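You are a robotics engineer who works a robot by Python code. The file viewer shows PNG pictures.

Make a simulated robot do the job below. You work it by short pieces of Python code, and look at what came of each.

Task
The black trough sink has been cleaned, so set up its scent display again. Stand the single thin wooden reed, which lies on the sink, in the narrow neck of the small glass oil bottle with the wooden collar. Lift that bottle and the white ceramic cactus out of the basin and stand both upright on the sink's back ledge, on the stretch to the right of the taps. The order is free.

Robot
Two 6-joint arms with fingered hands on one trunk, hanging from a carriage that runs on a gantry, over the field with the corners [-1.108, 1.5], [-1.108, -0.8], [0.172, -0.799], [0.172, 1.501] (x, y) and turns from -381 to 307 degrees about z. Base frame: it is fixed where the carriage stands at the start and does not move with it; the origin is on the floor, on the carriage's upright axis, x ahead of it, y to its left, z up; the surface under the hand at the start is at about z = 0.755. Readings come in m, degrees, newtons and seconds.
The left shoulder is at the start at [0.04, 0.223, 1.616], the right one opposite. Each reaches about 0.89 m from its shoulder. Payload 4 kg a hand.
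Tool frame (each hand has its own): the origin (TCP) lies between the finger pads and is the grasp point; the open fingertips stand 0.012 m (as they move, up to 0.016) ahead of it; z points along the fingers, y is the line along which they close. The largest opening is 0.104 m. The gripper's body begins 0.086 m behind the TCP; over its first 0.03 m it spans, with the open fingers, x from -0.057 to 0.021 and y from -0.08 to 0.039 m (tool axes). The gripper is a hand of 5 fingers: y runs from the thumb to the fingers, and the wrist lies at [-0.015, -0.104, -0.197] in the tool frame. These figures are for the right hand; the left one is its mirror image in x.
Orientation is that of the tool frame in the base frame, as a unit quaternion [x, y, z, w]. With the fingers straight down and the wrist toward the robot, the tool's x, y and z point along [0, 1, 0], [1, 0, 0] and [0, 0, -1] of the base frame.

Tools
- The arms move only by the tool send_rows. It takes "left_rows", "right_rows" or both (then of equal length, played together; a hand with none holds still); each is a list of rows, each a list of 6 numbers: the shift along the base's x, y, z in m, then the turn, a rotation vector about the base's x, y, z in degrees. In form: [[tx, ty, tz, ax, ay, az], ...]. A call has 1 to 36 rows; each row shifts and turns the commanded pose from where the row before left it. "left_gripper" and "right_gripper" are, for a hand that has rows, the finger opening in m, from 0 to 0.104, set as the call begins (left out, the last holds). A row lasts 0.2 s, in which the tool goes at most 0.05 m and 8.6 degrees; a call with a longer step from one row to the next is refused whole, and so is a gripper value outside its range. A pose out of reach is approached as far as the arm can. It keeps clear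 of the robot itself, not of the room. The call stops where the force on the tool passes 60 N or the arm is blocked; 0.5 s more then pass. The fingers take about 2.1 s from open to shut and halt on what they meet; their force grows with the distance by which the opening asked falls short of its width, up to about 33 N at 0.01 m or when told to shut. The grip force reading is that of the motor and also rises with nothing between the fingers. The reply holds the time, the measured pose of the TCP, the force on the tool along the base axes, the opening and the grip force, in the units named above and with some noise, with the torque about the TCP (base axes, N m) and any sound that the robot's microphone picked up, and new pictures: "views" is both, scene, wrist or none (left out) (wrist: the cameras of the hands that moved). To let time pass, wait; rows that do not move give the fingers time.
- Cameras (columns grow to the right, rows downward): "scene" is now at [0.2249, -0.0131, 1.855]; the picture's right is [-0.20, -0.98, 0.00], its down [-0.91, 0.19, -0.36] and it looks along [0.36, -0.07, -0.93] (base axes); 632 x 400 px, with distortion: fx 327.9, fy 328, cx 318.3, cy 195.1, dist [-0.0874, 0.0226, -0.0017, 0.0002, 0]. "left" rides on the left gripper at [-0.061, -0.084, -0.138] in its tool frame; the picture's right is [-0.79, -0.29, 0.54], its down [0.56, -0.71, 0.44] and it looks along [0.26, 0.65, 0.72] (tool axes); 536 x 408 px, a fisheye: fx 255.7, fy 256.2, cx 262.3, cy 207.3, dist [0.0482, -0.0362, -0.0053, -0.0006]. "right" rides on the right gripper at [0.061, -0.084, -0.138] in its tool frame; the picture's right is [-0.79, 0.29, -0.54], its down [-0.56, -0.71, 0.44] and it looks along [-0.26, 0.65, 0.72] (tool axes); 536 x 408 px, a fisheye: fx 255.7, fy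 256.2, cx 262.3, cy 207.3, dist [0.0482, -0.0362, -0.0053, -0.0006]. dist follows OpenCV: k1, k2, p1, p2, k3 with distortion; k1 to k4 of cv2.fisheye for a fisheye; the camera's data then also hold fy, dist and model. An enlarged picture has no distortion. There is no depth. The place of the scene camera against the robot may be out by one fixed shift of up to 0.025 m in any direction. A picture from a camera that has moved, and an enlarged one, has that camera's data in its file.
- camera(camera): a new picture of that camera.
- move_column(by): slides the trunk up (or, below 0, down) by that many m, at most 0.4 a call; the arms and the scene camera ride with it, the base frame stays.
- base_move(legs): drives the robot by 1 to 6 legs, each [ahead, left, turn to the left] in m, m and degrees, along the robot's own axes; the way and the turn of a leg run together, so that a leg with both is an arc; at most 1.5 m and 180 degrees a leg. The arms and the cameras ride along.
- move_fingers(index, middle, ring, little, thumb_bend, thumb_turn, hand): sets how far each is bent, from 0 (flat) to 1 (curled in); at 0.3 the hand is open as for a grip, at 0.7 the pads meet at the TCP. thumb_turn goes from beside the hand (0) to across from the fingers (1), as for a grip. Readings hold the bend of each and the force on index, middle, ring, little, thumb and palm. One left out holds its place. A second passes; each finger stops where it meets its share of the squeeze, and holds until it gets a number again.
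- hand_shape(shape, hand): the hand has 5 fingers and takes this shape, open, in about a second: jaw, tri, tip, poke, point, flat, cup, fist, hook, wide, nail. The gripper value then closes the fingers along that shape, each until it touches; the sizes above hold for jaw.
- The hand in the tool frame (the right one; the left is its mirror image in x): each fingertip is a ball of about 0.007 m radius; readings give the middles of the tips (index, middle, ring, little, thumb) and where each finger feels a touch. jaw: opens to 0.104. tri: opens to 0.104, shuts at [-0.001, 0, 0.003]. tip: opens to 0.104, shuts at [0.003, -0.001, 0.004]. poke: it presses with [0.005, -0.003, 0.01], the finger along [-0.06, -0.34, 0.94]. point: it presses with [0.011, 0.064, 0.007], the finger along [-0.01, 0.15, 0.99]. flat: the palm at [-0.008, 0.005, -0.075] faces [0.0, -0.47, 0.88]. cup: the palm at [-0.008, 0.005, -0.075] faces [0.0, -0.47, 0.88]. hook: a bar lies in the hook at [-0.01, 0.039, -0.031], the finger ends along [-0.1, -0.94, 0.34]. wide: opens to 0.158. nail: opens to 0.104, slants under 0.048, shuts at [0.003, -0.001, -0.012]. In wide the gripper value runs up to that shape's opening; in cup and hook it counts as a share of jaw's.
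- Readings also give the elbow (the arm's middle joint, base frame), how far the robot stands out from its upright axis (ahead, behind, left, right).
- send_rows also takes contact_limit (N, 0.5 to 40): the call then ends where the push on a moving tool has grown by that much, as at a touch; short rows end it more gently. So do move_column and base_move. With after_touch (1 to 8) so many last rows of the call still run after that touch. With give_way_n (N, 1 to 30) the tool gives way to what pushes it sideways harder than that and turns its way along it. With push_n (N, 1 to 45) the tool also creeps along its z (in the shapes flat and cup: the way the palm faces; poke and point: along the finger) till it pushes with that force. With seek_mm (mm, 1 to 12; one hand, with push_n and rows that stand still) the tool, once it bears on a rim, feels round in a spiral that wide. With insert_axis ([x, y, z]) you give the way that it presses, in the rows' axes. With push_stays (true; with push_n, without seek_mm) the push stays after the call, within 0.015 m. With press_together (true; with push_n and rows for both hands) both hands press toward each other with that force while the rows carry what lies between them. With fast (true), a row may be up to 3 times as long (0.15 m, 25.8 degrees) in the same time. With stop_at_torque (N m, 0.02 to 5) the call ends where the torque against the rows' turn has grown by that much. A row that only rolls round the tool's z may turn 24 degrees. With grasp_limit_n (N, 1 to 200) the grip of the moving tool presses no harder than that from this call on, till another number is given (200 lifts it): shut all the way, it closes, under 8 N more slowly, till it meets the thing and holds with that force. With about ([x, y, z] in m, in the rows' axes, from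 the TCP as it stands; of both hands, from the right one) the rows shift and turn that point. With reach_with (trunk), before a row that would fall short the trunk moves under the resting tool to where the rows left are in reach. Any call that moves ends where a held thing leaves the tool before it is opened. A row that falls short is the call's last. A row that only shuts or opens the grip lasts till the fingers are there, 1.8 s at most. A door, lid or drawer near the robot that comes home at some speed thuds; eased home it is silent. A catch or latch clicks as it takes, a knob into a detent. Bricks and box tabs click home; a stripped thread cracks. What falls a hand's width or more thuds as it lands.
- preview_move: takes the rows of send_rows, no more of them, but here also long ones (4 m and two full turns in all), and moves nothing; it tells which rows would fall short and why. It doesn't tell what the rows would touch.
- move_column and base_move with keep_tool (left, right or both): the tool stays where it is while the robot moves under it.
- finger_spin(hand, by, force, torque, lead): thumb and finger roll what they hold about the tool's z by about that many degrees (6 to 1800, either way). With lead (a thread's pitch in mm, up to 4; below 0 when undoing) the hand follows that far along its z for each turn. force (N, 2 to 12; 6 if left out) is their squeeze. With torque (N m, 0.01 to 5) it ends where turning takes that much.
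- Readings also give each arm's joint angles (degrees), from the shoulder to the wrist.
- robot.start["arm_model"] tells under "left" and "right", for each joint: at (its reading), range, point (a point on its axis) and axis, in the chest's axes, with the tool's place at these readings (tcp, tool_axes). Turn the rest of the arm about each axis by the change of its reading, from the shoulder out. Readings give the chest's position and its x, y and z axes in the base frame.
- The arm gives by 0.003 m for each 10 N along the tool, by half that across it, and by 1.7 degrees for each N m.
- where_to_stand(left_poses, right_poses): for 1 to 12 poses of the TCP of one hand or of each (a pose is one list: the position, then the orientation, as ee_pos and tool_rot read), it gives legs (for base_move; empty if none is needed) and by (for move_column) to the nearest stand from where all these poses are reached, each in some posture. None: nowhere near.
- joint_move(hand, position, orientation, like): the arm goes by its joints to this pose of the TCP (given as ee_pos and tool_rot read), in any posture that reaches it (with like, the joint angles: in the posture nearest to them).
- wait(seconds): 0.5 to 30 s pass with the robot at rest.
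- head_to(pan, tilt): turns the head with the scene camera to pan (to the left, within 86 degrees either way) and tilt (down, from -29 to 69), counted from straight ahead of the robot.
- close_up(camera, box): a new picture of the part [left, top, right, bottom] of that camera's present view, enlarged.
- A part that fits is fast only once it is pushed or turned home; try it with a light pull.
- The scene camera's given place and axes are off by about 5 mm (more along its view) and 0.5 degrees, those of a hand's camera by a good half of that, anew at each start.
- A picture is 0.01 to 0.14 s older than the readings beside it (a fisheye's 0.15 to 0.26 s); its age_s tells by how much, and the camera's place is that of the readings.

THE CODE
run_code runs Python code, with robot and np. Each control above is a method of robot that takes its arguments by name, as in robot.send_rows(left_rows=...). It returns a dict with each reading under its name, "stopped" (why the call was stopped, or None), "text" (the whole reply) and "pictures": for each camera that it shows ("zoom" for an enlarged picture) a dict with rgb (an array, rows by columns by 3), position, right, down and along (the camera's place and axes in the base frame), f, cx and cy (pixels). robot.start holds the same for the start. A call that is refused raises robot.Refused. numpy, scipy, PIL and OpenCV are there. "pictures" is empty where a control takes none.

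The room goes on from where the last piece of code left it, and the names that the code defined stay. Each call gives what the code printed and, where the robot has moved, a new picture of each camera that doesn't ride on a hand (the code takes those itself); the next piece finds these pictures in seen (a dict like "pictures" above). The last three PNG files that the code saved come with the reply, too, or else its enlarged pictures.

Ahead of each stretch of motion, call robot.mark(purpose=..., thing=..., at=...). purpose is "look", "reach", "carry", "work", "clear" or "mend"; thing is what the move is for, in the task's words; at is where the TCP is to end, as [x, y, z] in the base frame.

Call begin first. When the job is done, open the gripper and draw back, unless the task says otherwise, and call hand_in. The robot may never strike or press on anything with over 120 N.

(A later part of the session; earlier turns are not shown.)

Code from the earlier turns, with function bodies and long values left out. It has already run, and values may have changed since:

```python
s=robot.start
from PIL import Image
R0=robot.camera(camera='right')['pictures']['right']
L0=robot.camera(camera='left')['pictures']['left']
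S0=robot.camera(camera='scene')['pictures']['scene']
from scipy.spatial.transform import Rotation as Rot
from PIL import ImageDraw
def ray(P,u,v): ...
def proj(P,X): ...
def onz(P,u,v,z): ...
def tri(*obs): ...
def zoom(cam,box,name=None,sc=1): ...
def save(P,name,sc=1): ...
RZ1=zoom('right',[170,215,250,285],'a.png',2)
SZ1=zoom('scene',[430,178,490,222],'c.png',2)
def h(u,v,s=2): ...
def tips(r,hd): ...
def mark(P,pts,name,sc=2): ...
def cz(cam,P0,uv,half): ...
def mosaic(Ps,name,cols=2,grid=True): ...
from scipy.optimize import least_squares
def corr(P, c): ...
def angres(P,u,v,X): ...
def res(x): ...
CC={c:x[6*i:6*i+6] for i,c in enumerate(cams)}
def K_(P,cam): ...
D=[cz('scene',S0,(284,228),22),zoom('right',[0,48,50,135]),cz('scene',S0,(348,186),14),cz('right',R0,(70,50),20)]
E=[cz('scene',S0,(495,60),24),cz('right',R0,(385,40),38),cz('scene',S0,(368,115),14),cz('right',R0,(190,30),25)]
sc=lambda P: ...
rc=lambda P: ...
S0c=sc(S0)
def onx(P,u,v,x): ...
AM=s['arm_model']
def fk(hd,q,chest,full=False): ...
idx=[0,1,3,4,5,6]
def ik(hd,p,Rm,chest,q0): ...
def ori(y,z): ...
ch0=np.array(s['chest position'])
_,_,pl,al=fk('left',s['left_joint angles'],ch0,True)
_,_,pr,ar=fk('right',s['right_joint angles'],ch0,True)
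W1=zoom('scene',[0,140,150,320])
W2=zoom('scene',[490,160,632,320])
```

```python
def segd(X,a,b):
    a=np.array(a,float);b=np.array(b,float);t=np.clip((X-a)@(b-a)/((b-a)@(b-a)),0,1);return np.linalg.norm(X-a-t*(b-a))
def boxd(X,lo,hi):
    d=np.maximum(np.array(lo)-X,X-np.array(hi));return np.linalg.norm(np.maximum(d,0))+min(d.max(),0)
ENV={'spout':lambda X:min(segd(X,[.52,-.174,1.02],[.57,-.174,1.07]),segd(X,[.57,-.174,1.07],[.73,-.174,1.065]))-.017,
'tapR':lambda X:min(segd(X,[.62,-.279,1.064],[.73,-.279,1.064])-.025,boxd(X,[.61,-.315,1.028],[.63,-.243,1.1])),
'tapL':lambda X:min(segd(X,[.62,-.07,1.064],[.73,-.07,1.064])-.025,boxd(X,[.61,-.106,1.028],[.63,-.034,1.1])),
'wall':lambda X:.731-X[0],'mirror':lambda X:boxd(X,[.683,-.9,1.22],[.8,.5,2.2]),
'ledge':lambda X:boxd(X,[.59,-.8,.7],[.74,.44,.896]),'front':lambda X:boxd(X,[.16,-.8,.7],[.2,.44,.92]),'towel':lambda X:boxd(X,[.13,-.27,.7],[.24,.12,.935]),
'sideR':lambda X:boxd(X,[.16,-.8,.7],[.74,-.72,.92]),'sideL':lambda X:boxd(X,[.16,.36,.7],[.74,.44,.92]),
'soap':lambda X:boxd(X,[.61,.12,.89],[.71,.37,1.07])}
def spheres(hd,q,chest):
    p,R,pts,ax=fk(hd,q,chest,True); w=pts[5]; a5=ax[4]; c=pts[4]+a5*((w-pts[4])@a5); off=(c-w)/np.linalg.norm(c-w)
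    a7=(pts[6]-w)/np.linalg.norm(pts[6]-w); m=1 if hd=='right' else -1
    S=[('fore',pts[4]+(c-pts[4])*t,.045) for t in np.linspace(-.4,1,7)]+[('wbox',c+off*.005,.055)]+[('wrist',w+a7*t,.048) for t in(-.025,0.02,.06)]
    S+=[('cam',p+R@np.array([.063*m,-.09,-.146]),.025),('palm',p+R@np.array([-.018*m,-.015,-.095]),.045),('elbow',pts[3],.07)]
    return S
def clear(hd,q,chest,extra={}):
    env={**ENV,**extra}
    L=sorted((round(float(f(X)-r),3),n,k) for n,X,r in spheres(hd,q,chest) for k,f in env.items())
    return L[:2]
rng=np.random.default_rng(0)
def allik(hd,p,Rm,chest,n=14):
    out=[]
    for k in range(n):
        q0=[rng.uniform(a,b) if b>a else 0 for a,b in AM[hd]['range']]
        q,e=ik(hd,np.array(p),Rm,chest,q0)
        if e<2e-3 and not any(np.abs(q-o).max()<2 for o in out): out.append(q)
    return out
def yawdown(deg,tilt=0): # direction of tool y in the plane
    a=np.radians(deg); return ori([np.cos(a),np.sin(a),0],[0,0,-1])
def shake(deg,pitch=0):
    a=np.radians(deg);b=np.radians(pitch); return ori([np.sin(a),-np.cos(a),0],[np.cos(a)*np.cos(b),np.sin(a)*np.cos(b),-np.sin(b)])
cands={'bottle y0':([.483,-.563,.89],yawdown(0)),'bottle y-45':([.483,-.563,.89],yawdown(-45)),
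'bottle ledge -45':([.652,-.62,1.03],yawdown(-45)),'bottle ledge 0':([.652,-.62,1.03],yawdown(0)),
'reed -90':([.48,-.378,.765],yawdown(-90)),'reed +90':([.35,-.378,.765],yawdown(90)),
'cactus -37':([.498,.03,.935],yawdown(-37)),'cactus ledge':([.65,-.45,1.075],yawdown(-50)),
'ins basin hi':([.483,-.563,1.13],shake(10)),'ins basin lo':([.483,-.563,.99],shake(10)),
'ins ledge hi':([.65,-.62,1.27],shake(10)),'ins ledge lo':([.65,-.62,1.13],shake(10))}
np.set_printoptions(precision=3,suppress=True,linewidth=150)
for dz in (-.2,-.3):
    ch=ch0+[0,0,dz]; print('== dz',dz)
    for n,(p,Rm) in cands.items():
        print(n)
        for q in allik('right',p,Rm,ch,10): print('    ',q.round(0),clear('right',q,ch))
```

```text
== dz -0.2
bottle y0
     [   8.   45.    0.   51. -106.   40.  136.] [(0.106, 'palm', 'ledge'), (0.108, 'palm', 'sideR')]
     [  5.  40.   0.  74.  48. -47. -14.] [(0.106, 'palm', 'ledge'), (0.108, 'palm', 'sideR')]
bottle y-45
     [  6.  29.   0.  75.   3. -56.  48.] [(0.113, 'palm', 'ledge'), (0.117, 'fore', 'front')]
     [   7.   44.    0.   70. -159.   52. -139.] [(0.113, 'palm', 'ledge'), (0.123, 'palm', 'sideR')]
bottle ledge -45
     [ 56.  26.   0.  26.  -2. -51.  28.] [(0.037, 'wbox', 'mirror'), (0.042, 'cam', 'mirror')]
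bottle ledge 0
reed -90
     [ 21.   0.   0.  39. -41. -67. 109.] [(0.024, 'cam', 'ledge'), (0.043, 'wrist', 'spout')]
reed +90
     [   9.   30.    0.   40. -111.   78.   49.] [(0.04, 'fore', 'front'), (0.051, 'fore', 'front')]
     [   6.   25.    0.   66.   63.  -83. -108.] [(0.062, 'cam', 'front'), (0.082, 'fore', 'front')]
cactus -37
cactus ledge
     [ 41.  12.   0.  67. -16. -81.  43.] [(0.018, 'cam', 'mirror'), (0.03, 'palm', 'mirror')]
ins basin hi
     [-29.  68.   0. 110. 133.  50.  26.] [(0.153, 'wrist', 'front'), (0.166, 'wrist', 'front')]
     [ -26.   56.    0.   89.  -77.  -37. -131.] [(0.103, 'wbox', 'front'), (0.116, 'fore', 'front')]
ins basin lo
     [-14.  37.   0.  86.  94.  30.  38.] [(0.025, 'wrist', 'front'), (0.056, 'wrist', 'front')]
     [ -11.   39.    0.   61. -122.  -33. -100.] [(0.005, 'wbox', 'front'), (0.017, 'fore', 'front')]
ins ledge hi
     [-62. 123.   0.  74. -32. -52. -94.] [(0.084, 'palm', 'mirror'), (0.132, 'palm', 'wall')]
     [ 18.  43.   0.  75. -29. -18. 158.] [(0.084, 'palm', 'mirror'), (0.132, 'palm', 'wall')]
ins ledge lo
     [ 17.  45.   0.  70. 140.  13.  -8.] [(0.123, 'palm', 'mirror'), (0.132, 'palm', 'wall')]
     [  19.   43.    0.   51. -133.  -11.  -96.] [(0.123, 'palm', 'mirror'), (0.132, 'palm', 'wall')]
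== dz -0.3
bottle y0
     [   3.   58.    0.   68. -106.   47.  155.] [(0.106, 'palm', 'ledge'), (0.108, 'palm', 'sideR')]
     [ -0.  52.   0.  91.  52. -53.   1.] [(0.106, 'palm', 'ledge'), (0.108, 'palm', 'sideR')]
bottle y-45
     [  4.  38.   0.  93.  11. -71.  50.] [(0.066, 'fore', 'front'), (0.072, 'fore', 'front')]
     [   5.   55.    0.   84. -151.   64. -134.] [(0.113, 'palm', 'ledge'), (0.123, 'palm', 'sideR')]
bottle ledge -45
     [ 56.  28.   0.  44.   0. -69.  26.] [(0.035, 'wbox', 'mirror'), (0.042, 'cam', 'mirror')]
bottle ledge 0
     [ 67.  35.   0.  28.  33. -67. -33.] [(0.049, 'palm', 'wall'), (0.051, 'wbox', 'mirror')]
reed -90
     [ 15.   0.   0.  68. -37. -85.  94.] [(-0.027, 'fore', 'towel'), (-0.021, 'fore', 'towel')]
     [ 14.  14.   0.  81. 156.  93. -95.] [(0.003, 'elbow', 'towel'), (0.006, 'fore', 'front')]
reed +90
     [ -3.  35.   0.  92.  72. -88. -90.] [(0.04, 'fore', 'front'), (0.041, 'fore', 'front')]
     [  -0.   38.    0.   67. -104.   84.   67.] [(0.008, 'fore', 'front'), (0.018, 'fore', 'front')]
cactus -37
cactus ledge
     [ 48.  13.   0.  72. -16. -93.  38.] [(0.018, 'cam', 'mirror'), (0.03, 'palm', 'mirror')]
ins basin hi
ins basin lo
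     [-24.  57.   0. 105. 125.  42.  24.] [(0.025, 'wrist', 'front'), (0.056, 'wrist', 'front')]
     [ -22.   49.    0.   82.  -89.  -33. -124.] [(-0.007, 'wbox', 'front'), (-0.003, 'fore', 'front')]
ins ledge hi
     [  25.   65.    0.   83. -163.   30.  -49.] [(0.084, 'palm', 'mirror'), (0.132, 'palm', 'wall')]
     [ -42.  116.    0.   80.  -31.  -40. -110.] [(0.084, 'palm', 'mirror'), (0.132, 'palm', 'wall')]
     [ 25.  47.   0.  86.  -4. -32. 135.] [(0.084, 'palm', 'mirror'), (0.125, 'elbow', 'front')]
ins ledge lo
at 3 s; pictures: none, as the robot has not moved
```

```python
from scipy.spatial.transform import Slerp
def ikfast(hd,p,Rm,chest,q):
    q=np.array(q,float)
    for it in range(30):
        pp,RR,pts,ax=fk(hd,q,chest,True)
        e=np.r_[p-pp,Rot.from_matrix(Rm@RR.T).as_rotvec()]
        if np.linalg.norm(e)<1e-4: break
        J=np.array([np.r_[np.cross(ax[i],pp-pts[i]),ax[i]] for i in idx]).T
        dq=J.T@np.linalg.solve(J@J.T+1e-5*np.eye(6),e); dq*=min(1,.3/np.abs(dq).max())
        q[idx]+=np.degrees(dq)
    return q,np.linalg.norm(e)
def margin(hd,q): return min(min(q[i]-AM[hd]['range'][i][0],AM[hd]['range'][i][1]-q[i]) for i in idx)
def track(hd,q,way,extra={},n=10,verbose=False):
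    # way: list of (p,R,chest)
    q=np.array(q,float); out=[]
    for a,b in zip(way[:-1],way[1:]):
        sl=Slerp([0,1],Rot.from_matrix([a[1],b[1]])); mm=999;me=0;cl=(9,);sing=999;trav=0
        for t in np.linspace(0,1,n+1)[1:]:
            ch=np.array(a[2])*(1-t)+np.array(b[2])*t
            q2,e=ikfast(hd,np.array(a[0])*(1-t)+np.array(b[0])*t,sl(t).as_matrix(),ch,q); trav+=np.abs(q2-q).max(); q=q2
            mm=min(mm,margin(hd,q));me=max(me,e);cl=min(cl,clear(hd,q,ch,extra)[0]);sing=min(sing,abs(q[5]))
        out.append((q.round(0),round(mm),round(me,3),cl,round(sing),round(trav)))
        if verbose: print('  ',np.round(b[0],3),*out[-1])
    return q,out
qL0=np.array(s['left_joint angles']);qR0=np.array(s['right_joint angles'])
pL0=np.array(s['left_ee_pos']);pR0=np.array(s['right_ee_pos']);Rd=yawdown(0)
for dz in (-.15,-.22):
  for bx,by in ((0,-.4),(.08,-.4),(.08,-.5)):
    c1=ch0+[0,0,dz];c2=ch0+[bx,by,dz];print('dz',dz,bx,by)
    track('left',qL0,[(pL0,Rd,ch0),([.498,.03,1.07],yawdown(-37),c1),([.498,.03,.935],yawdown(-37),c1),([.42,.03,1.12],yawdown(-20),c1),([.42+bx*0,.03+by,1.12],yawdown(-20),c2),([.65,-.44,1.10],yawdown(-20),c2),([.65,-.44,1.075],yawdown(-20),c2)],verbose=True,n=5)
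```

```text
dz -0.15 0 -0.4
   [0.498 0.03  1.07 ] [ 12. -35.   0. 103. -12. -85. -41.] -12 0.0 (0.077, 'palm', 'mirror') 69 61
   [0.498 0.03  0.935] [  8. -26.   0.  86.  -3. -64. -40.] -10 0.0 (0.086, 'palm', 'soap') 64 21
   [0.42 0.03 1.12] [ -4. -63.   0. 119. -37. -74. -48.] -40 0.0 (0.101, 'palm', 'soap') 68 42
   [ 0.42 -0.37  1.12] [ -4. -63.   0. 119. -37. -74. -48.] -40 0.0 (0.153, 'palm', 'spout') 74 0
   [ 0.65 -0.44  1.1 ] [ 39. -32.   0.  61. -22. -66.  -5.] -30 0.0 (0.003, 'palm', 'mirror') 66 60
   [ 0.65  -0.44   1.075] [ 38. -31.   0.  58. -21. -63.  -5.] -9 0.0 (0.006, 'palm', 'mirror') 63 4
dz -0.15 0.08 -0.4
   [0.498 0.03  1.07 ] [ 12. -35.   0. 103. -12. -85. -41.] -12 0.0 (0.077, 'palm', 'mirror') 69 61
   [0.498 0.03  0.935] [  8. -26.   0.  86.  -3. -64. -40.] -10 0.0 (0.086, 'palm', 'soap') 64 21
   [0.42 0.03 1.12] [ -4. -63.   0. 119. -37. -74. -48.] -40 0.0 (0.101, 'palm', 'soap') 68 42
   [ 0.42 -0.37  1.12] [ -35. -111.    0.  133.  -29.  -52. -105.] -88 0.0 (0.153, 'palm', 'spout') 52 58
   [ 0.65 -0.44  1.1 ] [ 23. -41.   0.  82. -30. -71. -15.] -56 0.0 (0.003, 'palm', 'mirror') 62 95
   [ 0.65  -0.44   1.075] [ 22. -40.   0.  80. -29. -68. -14.] -18 0.0 (0.006, 'palm', 'mirror') 68 3
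dz -0.15 0.08 -0.5
   [0.498 0.03  1.07 ] [ 12. -35.   0. 103. -12. -85. -41.] -12 0.0 (0.077, 'palm', 'mirror') 69 61
   [0.498 0.03  0.935] [  8. -26.   0.  86.  -3. -64. -40.] -10 0.0 (0.086, 'palm', 'soap') 64 21
   [0.42 0.03 1.12] [ -4. -63.   0. 119. -37. -74. -48.] -40 0.0 (0.101, 'palm', 'soap') 68 42
   [ 0.42 -0.47  1.12] [ -35. -111.    0.  133.  -29.  -52. -105.] -88 0.0 (0.154, 'palm', 'spout') 52 58
   [ 0.65 -0.44  1.1 ] [ 23. -29.   0.  94. -17. -81. -20.] -49 0.0 (0.003, 'palm', 'mirror') 69 92
   [ 0.65  -0.44   1.075] [ 21. -28.   0.  91. -16. -77. -20.] -6 0.0 (0.006, 'palm', 'mirror') 77 4
dz -0.22 0 -0.4
   [0.498 0.03  1.07 ] [ 18. -39.   0. 108. -17. -95. -41.] -16 0.0 (0.077, 'palm', 'mirror') 72 68
   [0.498 0.03  0.935] [  9. -31.   0.  96.  -8. -75. -40.] -15 0.0 (0.086, 'palm', 'soap') 75 20
   [0.42 0.03 1.12] [  3. -71.   0. 122. -47. -79. -51.] -48 0.0 (0.101, 'palm', 'soap') 79 43
   [ 0.42 -0.37  1.12] [  3. -71.   0. 122. -47. -79. -51.] -48 0.0 (0.153, 'palm', 'spout') 79 0
   [ 0.65 -0.44  1.1 ] [ 43. -34.   0.  67. -22. -76.  -6.] -36 0.0 (0.003, 'palm', 'mirror') 76 60
   [ 0.65  -0.44   1.075] [ 41. -33.   0.  65. -22. -73.  -6.] -11 0.0 (0.006, 'palm', 'mirror') 73 3
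dz -0.22 0.08 -0.4
   [0.498 0.03  1.07 ] [ 18. -39.   0. 108. -17. -95. -41.] -16 0.0 (0.077, 'palm', 'mirror') 72 68
   [0.498 0.03  0.935] [  9. -31.   0.  96.  -8. -75. -40.] -15 0.0 (0.086, 'palm', 'soap') 75 20
   [0.42 0.03 1.12] [  3. -71.   0. 122. -47. -79. -51.] -48 0.0 (0.101, 'palm', 'soap') 79 43
   [ 0.42 -0.37  1.12] [-17. -99.   0. 135. -64. -56. -67.] -76 0.34 (0.147, 'palm', 'spout') 56 36
   [ 0.65 -0.44  1.1 ] [ 28. -44.   0.  87. -33. -80. -16.] -72 0.039 (0.003, 'palm', 'mirror') 59 66
   [ 0.65  -0.44   1.075] [ 26. -43.   0.  85. -32. -77. -16.] -21 0.0 (0.006, 'palm', 'mirror') 77 3
dz -0.22 0.08 -0.5
   [0.498 0.03  1.07 ] [ 18. -39.   0. 108. -17. -95. -41.] -16 0.0 (0.077, 'palm', 'mirror') 72 68
   [0.498 0.03  0.935] [  9. -31.   0.  96.  -8. -75. -40.] -15 0.0 (0.086, 'palm', 'soap') 75 20
   [0.42 0.03 1.12] [  3. -71.   0. 122. -47. -79. -51.] -48 0.0 (0.101, 'palm', 'soap') 79 43
   [ 0.42 -0.47  1.12] [-17. -99.   0. 135. -64. -56. -67.] -76 0.34 (0.154, 'palm', 'spout') 56 36
   [ 0.65 -0.44  1.1 ] [ -54. -161.    0.   90.  -77.  -12. -100.] -139 0.0 (0.003, 'palm', 'mirror') 12 112
   [ 0.65  -0.44   1.075] [ -57. -164.    0.   89.  -64.  -12. -117.] -141 0.0 (0.006, 'palm', 'mirror') 12 17
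at 3 s; pictures: none, as the robot has not moved
```

```python
_fk=fk
def fk(hd,q,chest,full=False):
    chest=np.array(chest,float); Rz=Rot.from_euler('z',chest[3] if len(chest)>3 else 0,degrees=True).as_matrix()
    p,R,pts,ax=_fk(hd,q,np.zeros(3),True); c=chest[:3]
    out=(Rz@p+c,Rz@R)
    return out+(pts@Rz.T+c,ax@Rz.T) if full else out
def st(bx,by,dz,hd=0): return np.array([bx,by,ch0[2]+dz,hd])
c0=st(0,0,0,0)
bot={'bottle':lambda X:segd(X,[.652,-.62,.9],[.652,-.62,1.03])-.03}
for c1 in (st(0,0,-.17,0),st(0,0,-.17,35),st(0,.08,-.17,25)):
    print('== stand',c1)
    q,_=track('right',qR0,[(pR0,Rd,c0),([.483,-.563,1.0],yawdown(-40),c1),([.483,-.563,.89],yawdown(-40),c1),([.52,-.58,1.06],yawdown(-40),c1),([.652,-.62,1.03],yawdown(-40),c1)],verbose=True,n=6)
    print(' reed -90')
    q2,_=track('right',q,[([.652,-.62,1.03],yawdown(-40),c1),([.47,-.40,1.0],yawdown(-90),c1),([.47,-.378,.765],yawdown(-90),c1),([.47,-.40,1.0],yawdown(-90),c1),([.6,-.6,1.27],shake(10),c1),([.65,-.62,1.13],shake(10),c1)],verbose=True,n=8)
    print(' reed +90')
    q2,_=track('right',q,[([.652,-.62,1.03],yawdown(-40),c1),([.36,-.40,1.0],yawdown(90),c1),([.36,-.378,.765],yawdown(90),c1),([.36,-.40,1.0],yawdown(90),c1),([.6,-.6,1.27],shake(30),c1),([.65,-.62,1.13],shake(30),c1)],verbose=True,n=10)
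    print(' cactus')
    q2,_=track('right',q,[([.652,-.62,1.03],yawdown(-40),c1),([.498,.03,1.07],yawdown(-37),c1),([.498,.03,.935],yawdown(-37),c1),([.41,-.05,1.13],yawdown(-37),c1),([.42,-.3,1.13],yawdown(-45),c1),([.65,-.45,1.075],yawdown(-50),c1)],verbose=True,n=6)
M1=zoom('left',[120,0,300,70],'a.png',2); M2=zoom('right',[230,0,400,30],'b.png',2)
```

```text
== stand [0.    0.    1.446 0.   ]
   [ 0.483 -0.563  1.   ] [  3.  38.   0.  90.  13. -66.  45.] 28 0.0 (0.187, 'palm', 'sideR') 27 56
   [ 0.483 -0.563  0.89 ] [  7.  28.   0.  69.   5. -48.  41.] 51 0.0 (0.113, 'palm', 'ledge') 48 21
   [ 0.52 -0.58  1.06] [ 13.  39.   0.  88.  16. -73.  40.] 42 0.0 (0.126, 'palm', 'ledge') 53 24
   [ 0.652 -0.62   1.03 ] [ 65.  26.   0.   4.  -2. -36.  21.] 2 0.006 (0.043, 'wbox', 'mirror') 36 84
 reed -90
   [ 0.47 -0.4   1.  ] [ 94.  10.   0. -85. -88. -37. 165.] -87 0.0 (0.058, 'cam', 'tapR') 14 148
   [ 0.47  -0.378  0.765] [ 48.   2.   0. -26. -63. -41. 145.] -83 0.0 (0.034, 'cam', 'ledge') 35 60
   [ 0.47 -0.4   1.  ] [ 94.  10.   0. -85. -88. -37. 165.] -87 0.0 (0.04, 'cam', 'tapR') 35 60
   [ 0.6  -0.6   1.27] [ 106.   55.    0.  -65. -212.  -54.  276.] -104 0.0 (0.106, 'cam', 'tapR') 36 142
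   [ 0.65 -0.62  1.13] [  69.   40.    0.  -31. -194.  -51.  292.] -120 0.0 (0.113, 'palm', 'mirror') 51 38
 reed +90
   [ 0.36 -0.4   1.  ] [  95.   35.    0.  -65.   33.  -57. -149.] -67 0.0 (0.068, 'wbox', 'mirror') 22 170
   [ 0.36  -0.378  0.765] [  45.   21.    0.  -10.   57.  -66. -145.] -63 0.0 (0.072, 'cam', 'front') 57 58
   [ 0.36 -0.4   1.  ] [  95.   35.    0.  -65.   33.  -57. -149.] -67 0.0 (0.073, 'cam', 'front') 57 58
   [ 0.6  -0.6   1.27] [103.  57.   0. -49. 115. -54. -54.] -55 0.0 (0.128, 'palm', 'mirror') 54 127
   [ 0.65 -0.62  1.13] [ 57.  43.   0.  -5. 141. -50. -38.] -49 0.0 (0.107, 'palm', 'mirror') 50 49
 cactus
   [0.498 0.03  1.07 ] [105. -49.   0. -78. -56. -31. 136.] -91 0.0 (0.028, 'palm', 'tapR') 8 223
   [0.498 0.03  0.935] [ 77. -36.   0. -61. -85. -43. 149.] -78 0.0 (0.102, 'palm', 'tapL') 33 33
   [ 0.41 -0.05  1.13] [ 130.  -59.    0. -112.  -88.   -3.  178.] -114 0.011 (0.109, 'palm', 'tapL') 3 58
   [ 0.42 -0.3   1.13] [ 118.   18.    0. -119. -144.  -43.  171.] -122 0.0 (0.174, 'palm', 'spout') 13 87
   [ 0.65  -0.45   1.075] [ 94.  15.   0. -56. -76. -22. 103.] -113 0.0 (0.018, 'cam', 'mirror') 22 79
== stand [ 0.     0.     1.446 35.   ]
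   [ 0.483 -0.563  1.   ] [-107.   98.    0.  101.  -73.  -36.  245.] -73 0.769 (0.075, 'palm', 'front') 7 200
   [ 0.483 -0.563  0.89 ] [-117.  104.    0.   69.  -39.  -33.  232.] -78 0.726 (0.081, 'palm', 'front') 15 81
   [ 0.52 -0.58  1.06] [-108.  100.    0.  111.  -79.  -33.  254.] -83 1.036 (0.039, 'palm', 'towel') 13 112
   [ 0.652 -0.62   1.03 ] [-63.  84.   0.  41. -54.  15. 201.] -89 1.126 (0.031, 'palm', 'towel') 8 153
 reed -90
   [ 0.47 -0.4   1.  ] [ -50.   89.    0.  105. -123.   74.  336.] -164 0.307 (0.026, 'cam', 'tapR') 20 135
   [ 0.47  -0.378  0.765] [-124.  145.    0.   57.  -68.   20.  342.] -189 0.055 (0.018, 'wbox', 'tapR') 20 85
   [ 0.47 -0.4   1.  ] [ -72.  113.    0.  103. -111.   52.  351.] -189 0.095 (0.018, 'wbox', 'tapR') 21 66
   [ 0.6  -0.6   1.27] [-51.  96.   0. 173. -91.  38. 307.] -197 2.945 (0.087, 'cam', 'spout') 38 96
   [ 0.65 -0.62  1.13] [  73.  164.    0.  222. -162.    6.  481.] -309 2.091 (0.215, 'palm', 'towel') 1 205
 reed +90
   [ 0.36 -0.4   1.  ] [ -97.   99.    0.   85. -113.  -43.  155.] -87 1.646 (0.098, 'palm', 'sideR') 0 206
   [ 0.36  -0.378  0.765] [ -35.   47.    0.   64. -241.  -50.  237.] -77 0.225 (0.072, 'cam', 'front') 36 142
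   [ 0.36 -0.4   1.  ] [ -84.   90.    0.   86. -132.  -34.  165.] -72 0.285 (0.073, 'cam', 'front') 34 130
   [ 0.6  -0.6   1.27] [-127.   91.    0.   76.  -43. -103.  300.] -128 0.218 (0.136, 'cam', 'front') 59 209
   [ 0.65 -0.62  1.13] [ -48.   66.    0.   30. -107.  -54.  311.] -139 0.189 (0.108, 'palm', 'mirror') 54 116
 cactus
   [0.498 0.03  1.07 ] [-62. 192.   0. 107. -81.  31. 342.] -184 0.419 (0.012, 'cam', 'tapR') 16 215
   [0.498 0.03  0.935] [-85. 190.   0.  89. -90.  36. 351.] -179 0.0 (0.102, 'palm', 'tapL') 32 23
   [ 0.41 -0.05  1.13] [ -52.  212.    0.  135. -107.   18.  386.] -214 0.0 (0.109, 'palm', 'tapL') 18 47
   [ 0.42 -0.3   1.13] [ -56.  128.    0.  147. -119.   62.  341.] -226 0.501 (0.139, 'elbow', 'mirror') 28 103
   [ 0.65  -0.45   1.075] [ -24.   84.    0.   86. -127.   62.  271.] -158 0.514 (-0.01, 'palm', 'tapR') 52 100
== stand [ 0.     0.08   1.446 25.   ]
   [ 0.483 -0.563  1.   ] [-73.  83.   0.  57. -43.  -2. 187.] -15 0.074 (0.137, 'palm', 'sideR') 2 150
   [ 0.483 -0.563  0.89 ] [-120.  113.    0.   48.  -63.  -23.  259.] -87 0.067 (0.113, 'palm', 'ledge') 3 127
   [ 0.52 -0.58  1.06] [ -57.   85.    0.   64. -100.   13.  239.] -82 0.176 (0.113, 'cam', 'tapR') 1 160
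   [ 0.652 -0.62   1.03 ] [  40.   64.    0.   -9. -113.   34.  151.] -62 0.127 (0.06, 'cam', 'mirror') 14 147
 reed -90
   [ 0.47 -0.4   1.  ] [  99.   67.    0.  -92. -124.  -43.  171.] -94 0.0 (0.058, 'cam', 'tapR') 5 92
   [ 0.47  -0.378  0.765] [ 43.  28.   0. -46. -76. -17. 170.] -91 0.0 (0.034, 'cam', 'ledge') 17 75
   [ 0.47 -0.4   1.  ] [  99.   67.    0.  -92. -124.  -43.  171.] -94 0.0 (0.04, 'cam', 'tapR') 17 75
   [ 0.6  -0.6   1.27] [  53.  118.    0. -131. -156.    7.  121.] -133 2.286 (0.106, 'cam', 'tapR') 0 164
   [ 0.65 -0.62  1.13] [ 179.  124.    0.  -29. -116.   30.   98.] -152 2.335 (0.118, 'palm', 'mirror') 14 369
 reed +90
   [ 0.36 -0.4   1.  ] [  88.   90.    0.  -66. -161.   60.   10.] -68 0.008 (0.083, 'palm', 'mirror') 32 167
   [ 0.36  -0.378  0.765] [ -9.  41.   0.  14. -71.  75.  24.] -68 0.017 (0.056, 'wbox', 'front') 63 126
   [ 0.36 -0.4   1.  ] [-86.  78.   0.  80. -15.  33.  37.] -20 0.401 (0.067, 'palm', 'front') 33 92
   [ 0.6  -0.6   1.27] [-262.   89.    0.  -51.  293.   64.  121.] -196 0.3 (0.117, 'palm', 'front') 50 355
   [ 0.65 -0.62  1.13] [-171.  128.    0.   -1.  189.   58.  148.] -171 0.188 (0.107, 'palm', 'mirror') 45 110
 cactus
   [0.498 0.03  1.07 ] [ 110.   -9.    0.  -90. -260.   32.  325.] -161 0.068 (0.028, 'palm', 'tapR') 4 278
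   [0.498 0.03  0.935] [  86.   -9.    0.  -72. -270.   35.  336.] -164 0.0 (0.102, 'palm', 'tapL') 33 23
   [ 0.41 -0.05  1.13] [ 120.  -14.    0. -116. -283.   30.  357.] -185 0.0 (0.109, 'palm', 'tapL') 30 44
   [ 0.42 -0.3   1.13] [ 141.   75.    0. -116. -301.   54.  290.] -190 0.384 (0.157, 'palm', 'spout') 36 109
   [ 0.65  -0.45   1.075] [ 110.   68.    0.  -49. -245.   22.  239.] -135 0.353 (0.018, 'cam', 'mirror') 22 89
at 3 s; pictures: a.png, b.png
```

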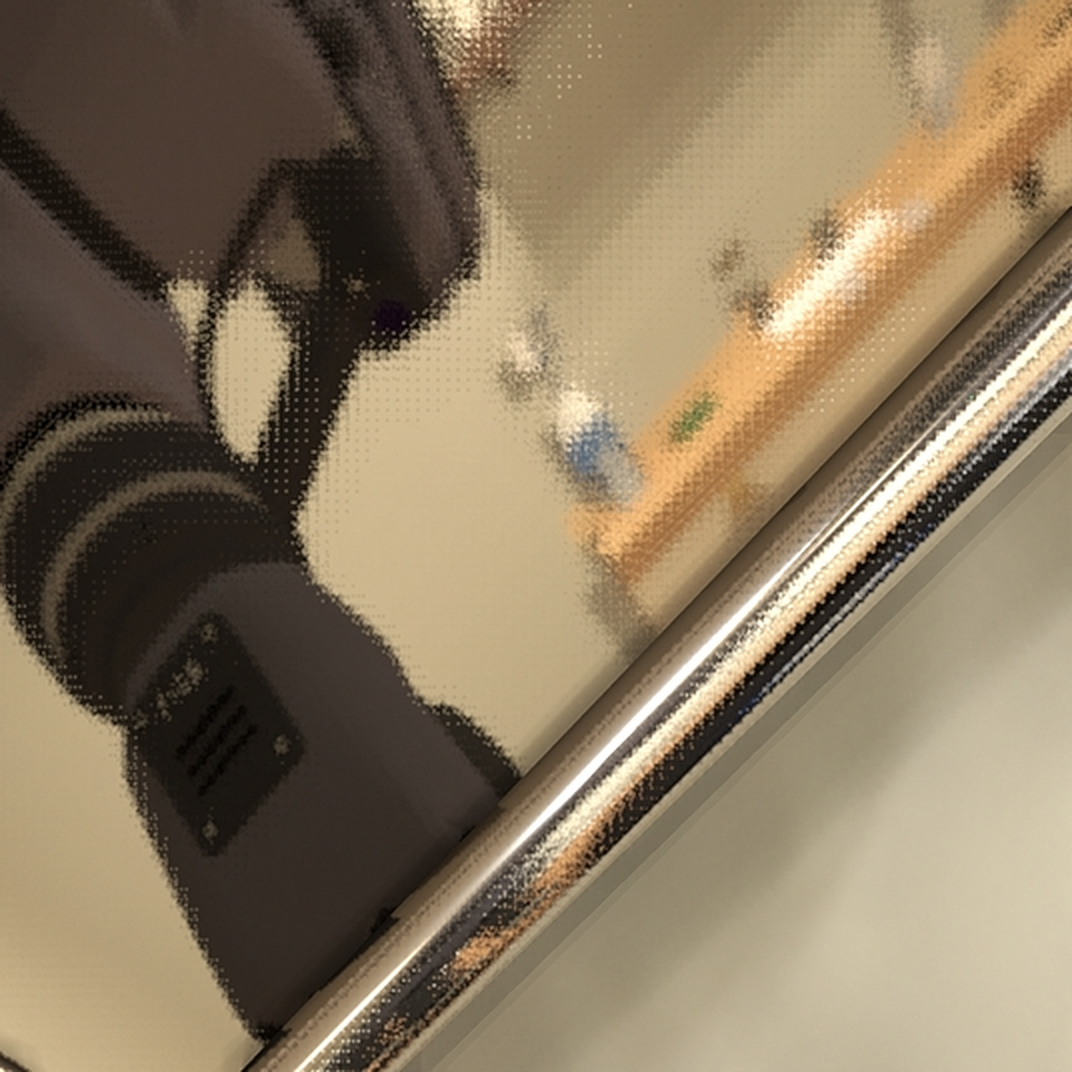

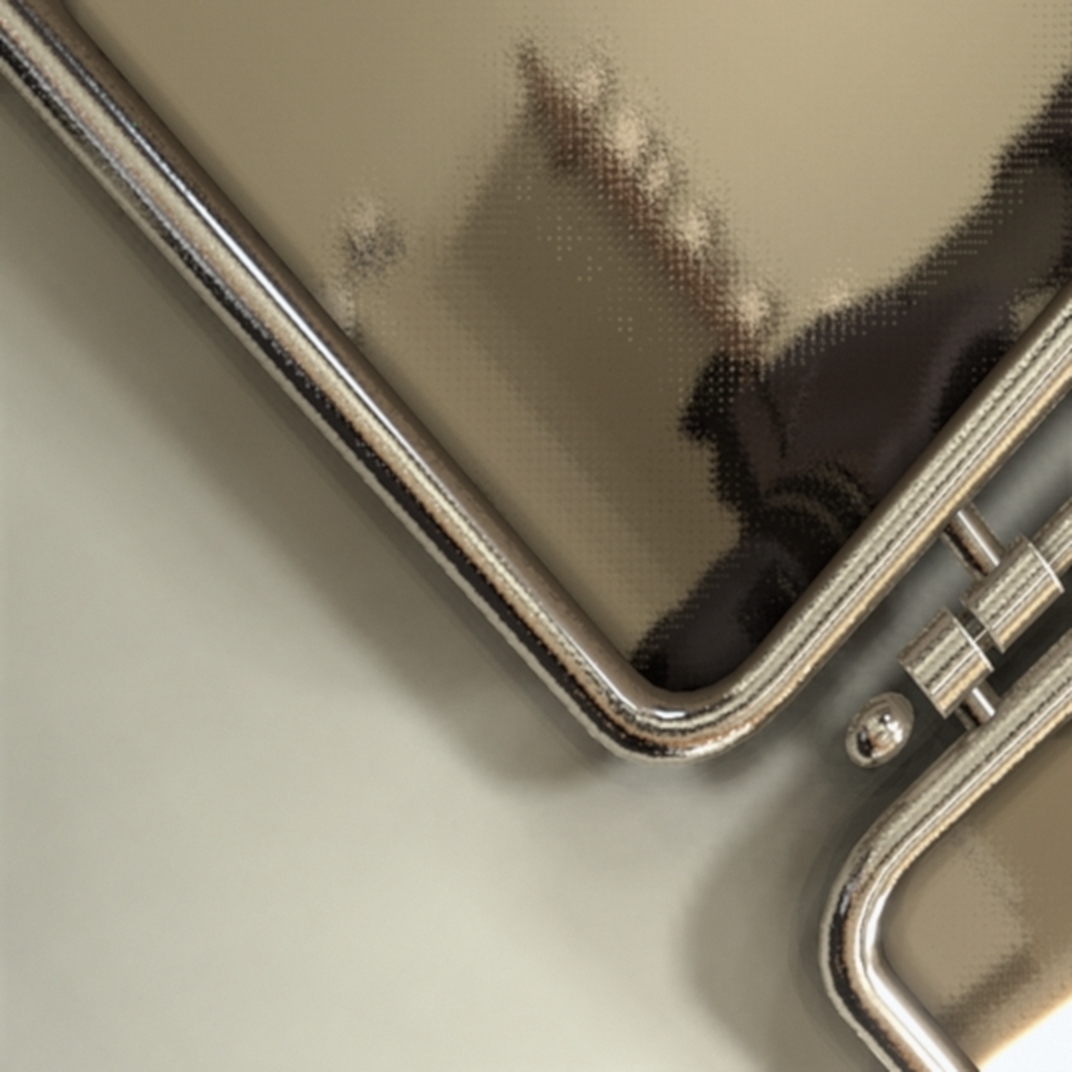

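```python
def circ(P,name,cs,sc_=2,gam=1):
    a=(255*(P['rgb']/255.)**gam).astype(np.uint8)
    im=Image.fromarray(a); im=im.resize((im.width*sc_,im.height*sc_),Image.LANCZOS); d=ImageDraw.Draw(im)
    for c,r in cs:
        for t in np.linspace(0,2*np.pi,60,endpoint=False):
            u,v=(proj(P,np.array(c)+r*np.array([np.cos(t),np.sin(t),0]))+.5)*sc_-.5; d.ellipse([u-1,v-1,u+1,v+1],fill=(0,255,0))
    im.save(name)
bx_,by_=.483,-.5626
prof=[(.912,.009),(.904,.021),(.876,.0195),(.858,.029),(.758,.029)]
circ(rc(RZ1),'a.png',[([bx_,by_,z],r) for z,r in prof]); circ(sc(SZ1),'b.png',[([bx_,by_,z],r) for z,r in prof])
CZ=zoom('right',[0,45,40,130]); circ(rc(CZ),'c.png',[([.498,.03,z],r) for z,r in [(.76,.034),(.86,.033),(.92,.033),(.96,.028),(.98,.003)]],gam=.8)
```

```text
at 3 s; pictures: a.png, b.png, c.png
```

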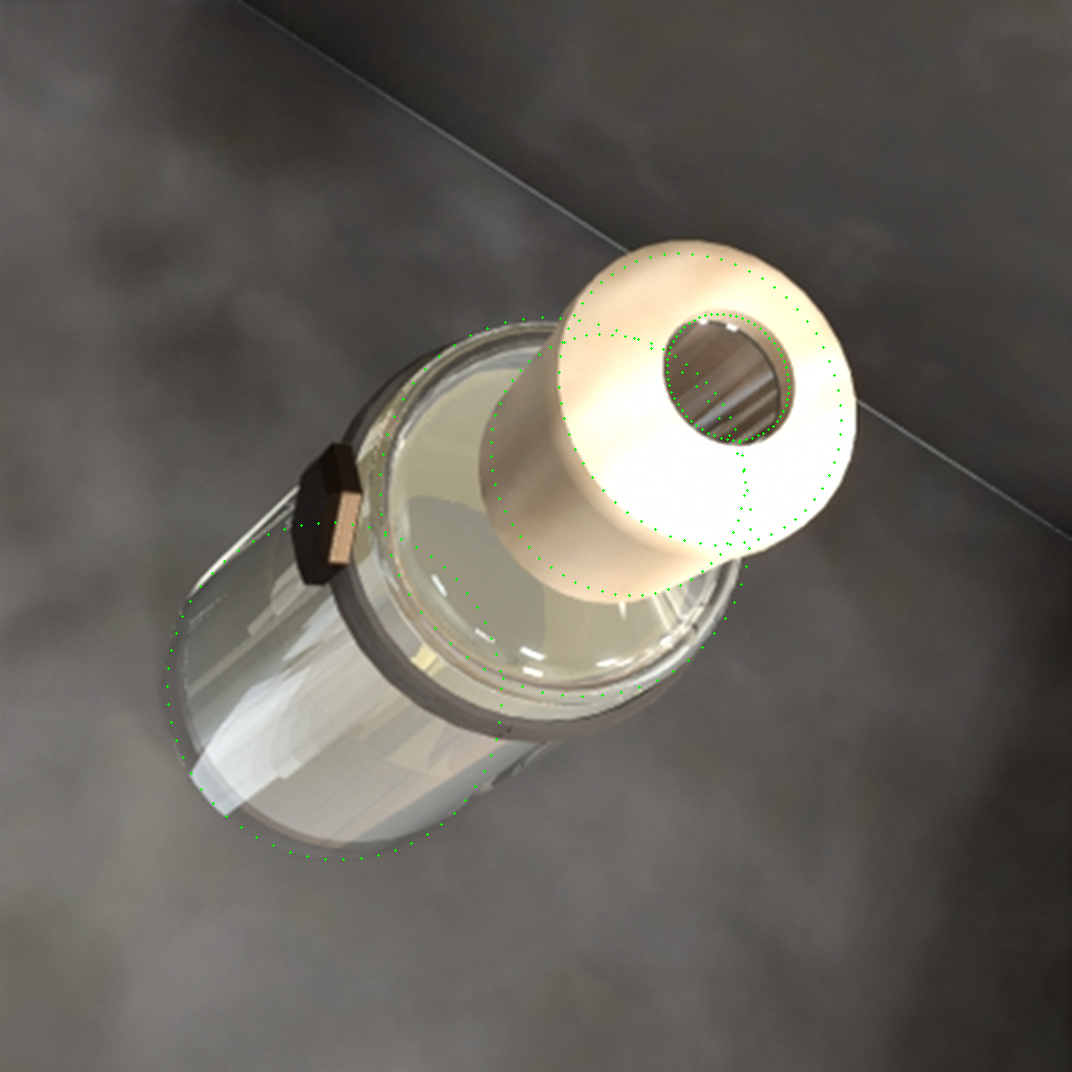

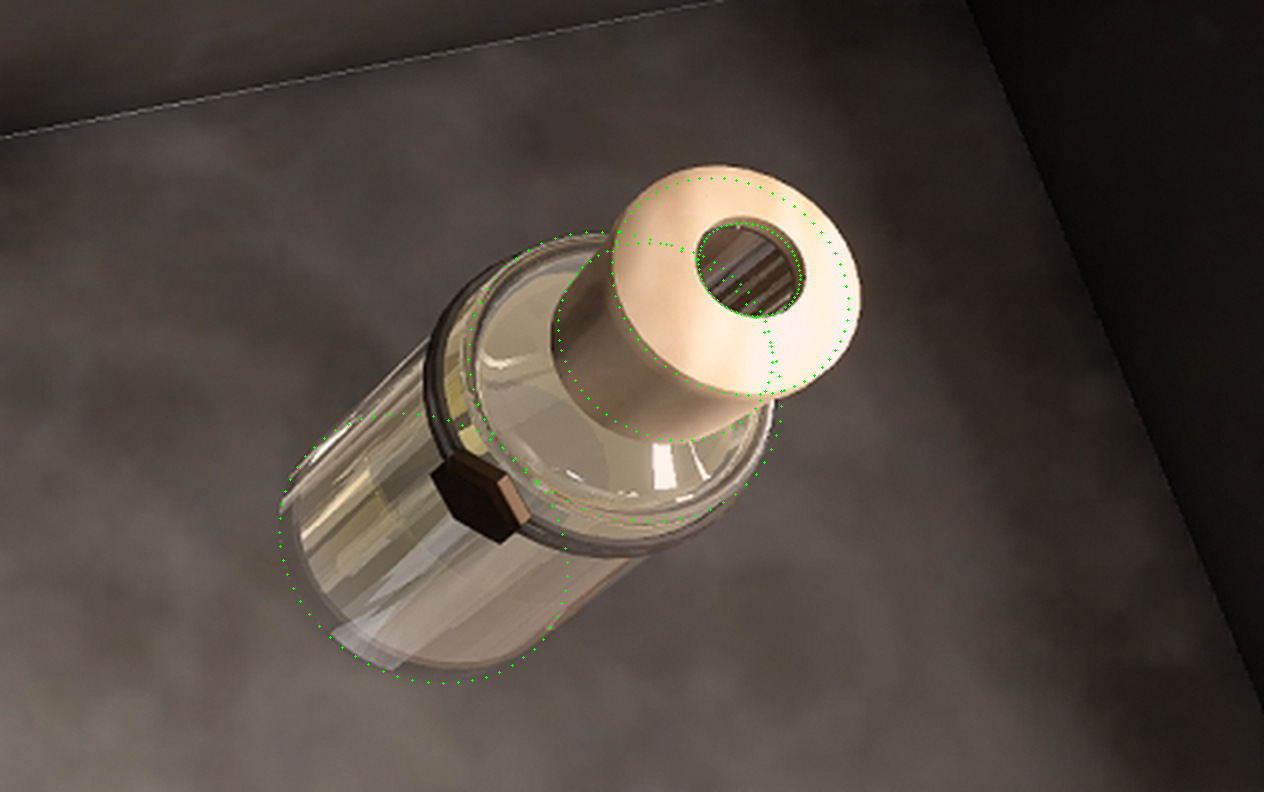

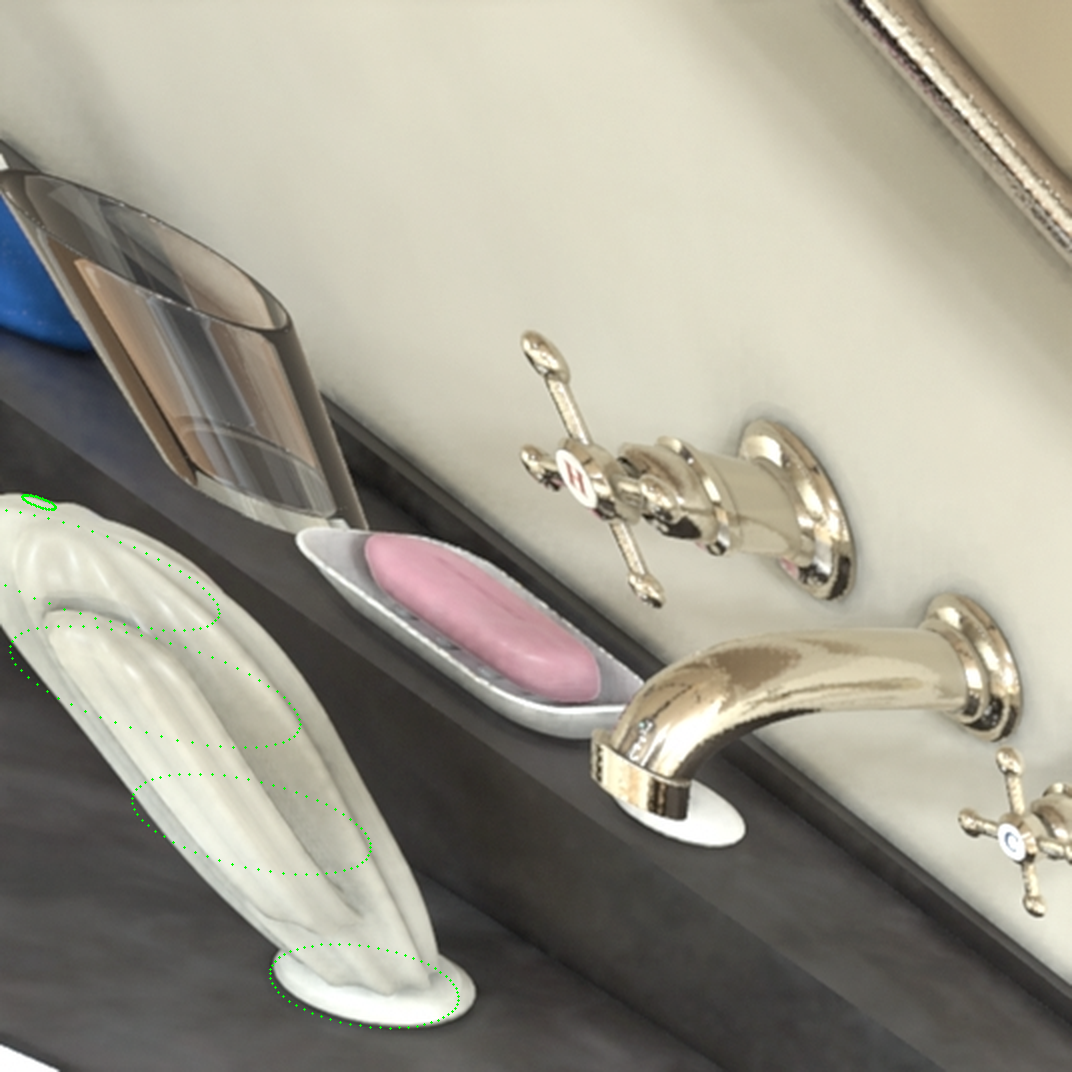

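```python
def flip(Rm): return Rm@np.diag([-1,-1,1.])
for c1 in (st(.08,0,-.17),st(.08,-.06,-.15)):
    print('== stand',c1)
    q,_=track('right',qR0,[(pR0,Rd,c0),([.483,-.563,1.0],yawdown(-40),c1),([.483,-.563,.89],yawdown(-40),c1),([.52,-.58,1.06],yawdown(-40),c1),([.652,-.62,1.03],yawdown(-40),c1),([.64,-.61,1.09],yawdown(-40),c1)],verbose=True,n=6)
    for gy,gx in ((-90,.47),(90,.36)):
        print(' reed',gy)
        q2,_=track('right',q,[([.64,-.61,1.09],yawdown(-40),c1),([gx,-.40,1.0],yawdown(gy),c1),([gx,-.378,.765],yawdown(gy),c1),([gx,-.40,1.0],yawdown(gy),c1)],verbose=True,n=8)
        for fl in (0,1):
          for yw in (-30,0,30,60):
            Ri=flip(shake(yw)) if fl else shake(yw)
            _,o=track('right',q2,[([gx,-.40,1.0],yawdown(gy),c1),([.63,-.62,1.27],Ri,c1),([.65,-.62,1.12],Ri,c1)],n=10)
            if min(a[1] for a in o)>0 and max(a[2] for a in o)<.002: print('    flip',fl,'yaw',yw,o)
```

```text
== stand [0.08  0.    1.446 0.   ]
   [ 0.483 -0.563  1.   ] [-20.  53.   0. 105.  16. -59.  64.] 21 0.0 (0.187, 'palm', 'sideR') 21 45
   [ 0.483 -0.563  0.89 ] [-11.  35.   0.  84.   6. -48.  51.] 42 0.0 (0.113, 'palm', 'ledge') 48 22
   [ 0.52 -0.58  1.06] [-12.  58.   0. 105.  25. -65.  61.] 39 0.0 (0.126, 'palm', 'ledge') 52 26
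   [ 0.652 -0.62   1.03 ] [ 28.  34.   0.  63.  12. -62.  29.] 45 0.0 (0.048, 'wbox', 'mirror') 62 46
   [ 0.64 -0.61  1.09] [ 26.  38.   0.  76.  16. -73.  32.] 42 0.0 (0.03, 'palm', 'mirror') 64 14
 reed -90
   [ 0.47 -0.4   1.  ] [   2.    4.    0.  105.  -34. -103.   81.] 12 0.0 (0.054, 'palm', 'mirror') 77 58
   [ 0.47  -0.378  0.765] [  5.   0.   0.  55. -41. -67. 109.] 16 0.0 (0.019, 'wbox', 'spout') 67 50
   [ 0.47 -0.4   1.  ] [   2.    4.    0.  105.  -34. -103.   81.] 12 0.0 (0.019, 'wbox', 'spout') 72 50
 reed 90
   [ 0.36 -0.4   1.  ] [-32.  78.   0. 116. 106. -55. -83.] 26 0.0 (0.064, 'palm', 'mirror') 18 150
   [ 0.36  -0.378  0.765] [  -5.   27.    0.   71.   66.  -78. -110.] 31 0.0 (0.072, 'cam', 'front') 65 64
   [ 0.36 -0.4   1.  ] [-32.  78.   0. 116. 106. -55. -83.] 28 0.0 (0.074, 'cam', 'front') 55 64
== stand [ 0.08  -0.06   1.466  0.   ]
   [ 0.483 -0.563  1.   ] [-16.  38.   0. 108.   6. -67.  58.] 23 0.0 (0.187, 'palm', 'sideR') 25 52
   [ 0.483 -0.563  0.89 ] [-10.  26.   0.  87.  -3. -50.  52.] 39 0.0 (0.113, 'palm', 'ledge') 50 21
   [ 0.52 -0.58  1.06] [ -8.  44.   0. 109.  14. -74.  56.] 35 0.0 (0.126, 'palm', 'ledge') 55 24
   [ 0.652 -0.62   1.03 ] [ 24.  28.   0.  70.   6. -65.  34.] 40 0.0 (0.049, 'cam', 'mirror') 65 39
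   [ 0.64 -0.61  1.09] [ 22.  31.   0.  83.   9. -76.  36.] 39 0.0 (0.03, 'palm', 'mirror') 67 13
 reed -90
   [ 0.47 -0.4   1.  ] [  1.  -7.   0. 101. -44. -99.  82.] 16 0.0 (0.054, 'palm', 'mirror') 80 55
   [ 0.47  -0.378  0.765] [  7.  -5.   0.  48. -48. -65. 116.] 16 0.0 (0.022, 'wbox', 'spout') 65 53
   [ 0.47 -0.4   1.  ] [  1.  -7.   0. 101. -44. -99.  82.] 16 0.0 (0.022, 'wbox', 'spout') 70 53
 reed 90
   [ 0.36 -0.4   1.  ] [-24.  56.   0. 121.  85. -71. -72.] 23 0.0 (0.064, 'palm', 'mirror') 43 121
   [ 0.36  -0.378  0.765] [  -5.   19.    0.   72.   58.  -76. -108.] 27 0.0 (0.072, 'cam', 'front') 76 56
   [ 0.36 -0.4   1.  ] [-24.  56.   0. 121.  85. -71. -72.] 23 0.0 (0.074, 'cam', 'front') 71 56
at 3 s; pictures: none, as the robot has not moved
```

```python
import time
def track2(hd,q,way,n=10):
    q=np.array(q,float); mm=999;me=0;trav=0;mx=0;Q=[q]
    for a,b in zip(way[:-1],way[1:]):
        sl=Slerp([0,1],Rot.from_matrix([a[1],b[1]]))
        for t in np.linspace(0,1,n+1)[1:]:
            ch=np.array(a[2])*(1-t)+np.array(b[2])*t
            q2,e=ikfast(hd,np.array(a[0])*(1-t)+np.array(b[0])*t,sl(t).as_matrix(),ch,q); d=np.abs(q2-q).max(); trav+=d;mx=max(mx,d); q=q2
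            mm=min(mm,margin(hd,q));me=max(me,e)
            if mm<0 or me>.002: return None
        Q.append(q.round(0))
    return round(mm),round(trav),round(mx),Q[1:]
t0=time.time()
for bx,by in ((.05,-.06),(.0,-.12),(.05,-.2)):
  for dz,dz2 in ((-.17,-.17),(-.17,0)):
    c1=st(bx,by,dz);c2=st(bx,by,dz2)
    for gy,gx,qs in ((-90,.47,[7,-5,0,48,-48,-65,116]),(90,.36,[-5,19,0,72,58,-76,-108])):
        q,e=ikfast('right',np.array([gx,-.378,.765]),yawdown(gy),c1,qs)
        if e>.002 or margin('right',q)<0: continue
        for fl in (0,1):
          for yw in (-40,-15,10,35,60):
            Ri=flip(shake(yw)) if fl else shake(yw)
            o=track2('right',q,[([gx,-.378,.765],yawdown(gy),c1),([gx,-.39,.97],yawdown(gy),c2),([.63,-.62,1.26],Ri,c2),([.65,-.62,1.12],Ri,c2)],n=10)
            if o: print(bx,by,dz2,'gy',gy,'flip',fl,'yaw',yw,o[:3],o[3][1],o[3][2])
print(time.time()-t0)
```

```text
0.05 -0.06 0 gy 90 flip 1 yaw -40 (12, 182, 20) [ -2.  34.   0.  84.  32.   6. -88.] [ 27.  21.   0.  14.  -9.  50. -66.]
0.0 -0.12 -0.17 gy -90 flip 0 yaw 35 (8, 290, 34) [  7.  43.   0.  92.  21.  -9. 111.] [ 14.  41.   0.  69. 139. -12.  -9.]
0.0 -0.12 -0.17 gy -90 flip 1 yaw -40 (8, 238, 36) [  9.  34.   0. 102.   7. -21. -63.] [ 10.  24.   0.  83.  23.  -4. -89.]
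0.0 -0.12 -0.17 gy 90 flip 1 yaw -40 (16, 155, 9) [  9.  34.   0. 102.   7. -21. -63.] [ 10.  24.   0.  83.  23.  -4. -89.]
0.05 -0.2 -0.17 gy 90 flip 0 yaw 60 (8, 207, 23) [  1.  64.   0.  97. 138. -17.  16.] [ 11.  43.   0.  72. 136. -35.  -5.]
0.05 -0.2 -0.17 gy 90 flip 1 yaw -15 (5, 231, 15) [ -8.  55.   0. 117.  54.  -8. -89.] [  -1.   44.    0.   97.  121.  -18. -167.]
0.05 -0.2 0 gy 90 flip 0 yaw -15 (8, 207, 19) [   6.    7.    0.   71.  -93.  -51. -164.] [  24.    7.    0.   18. -119.  -60. -122.]
5.520441293716431
at 3 s; pictures: none, as the robot has not moved
```

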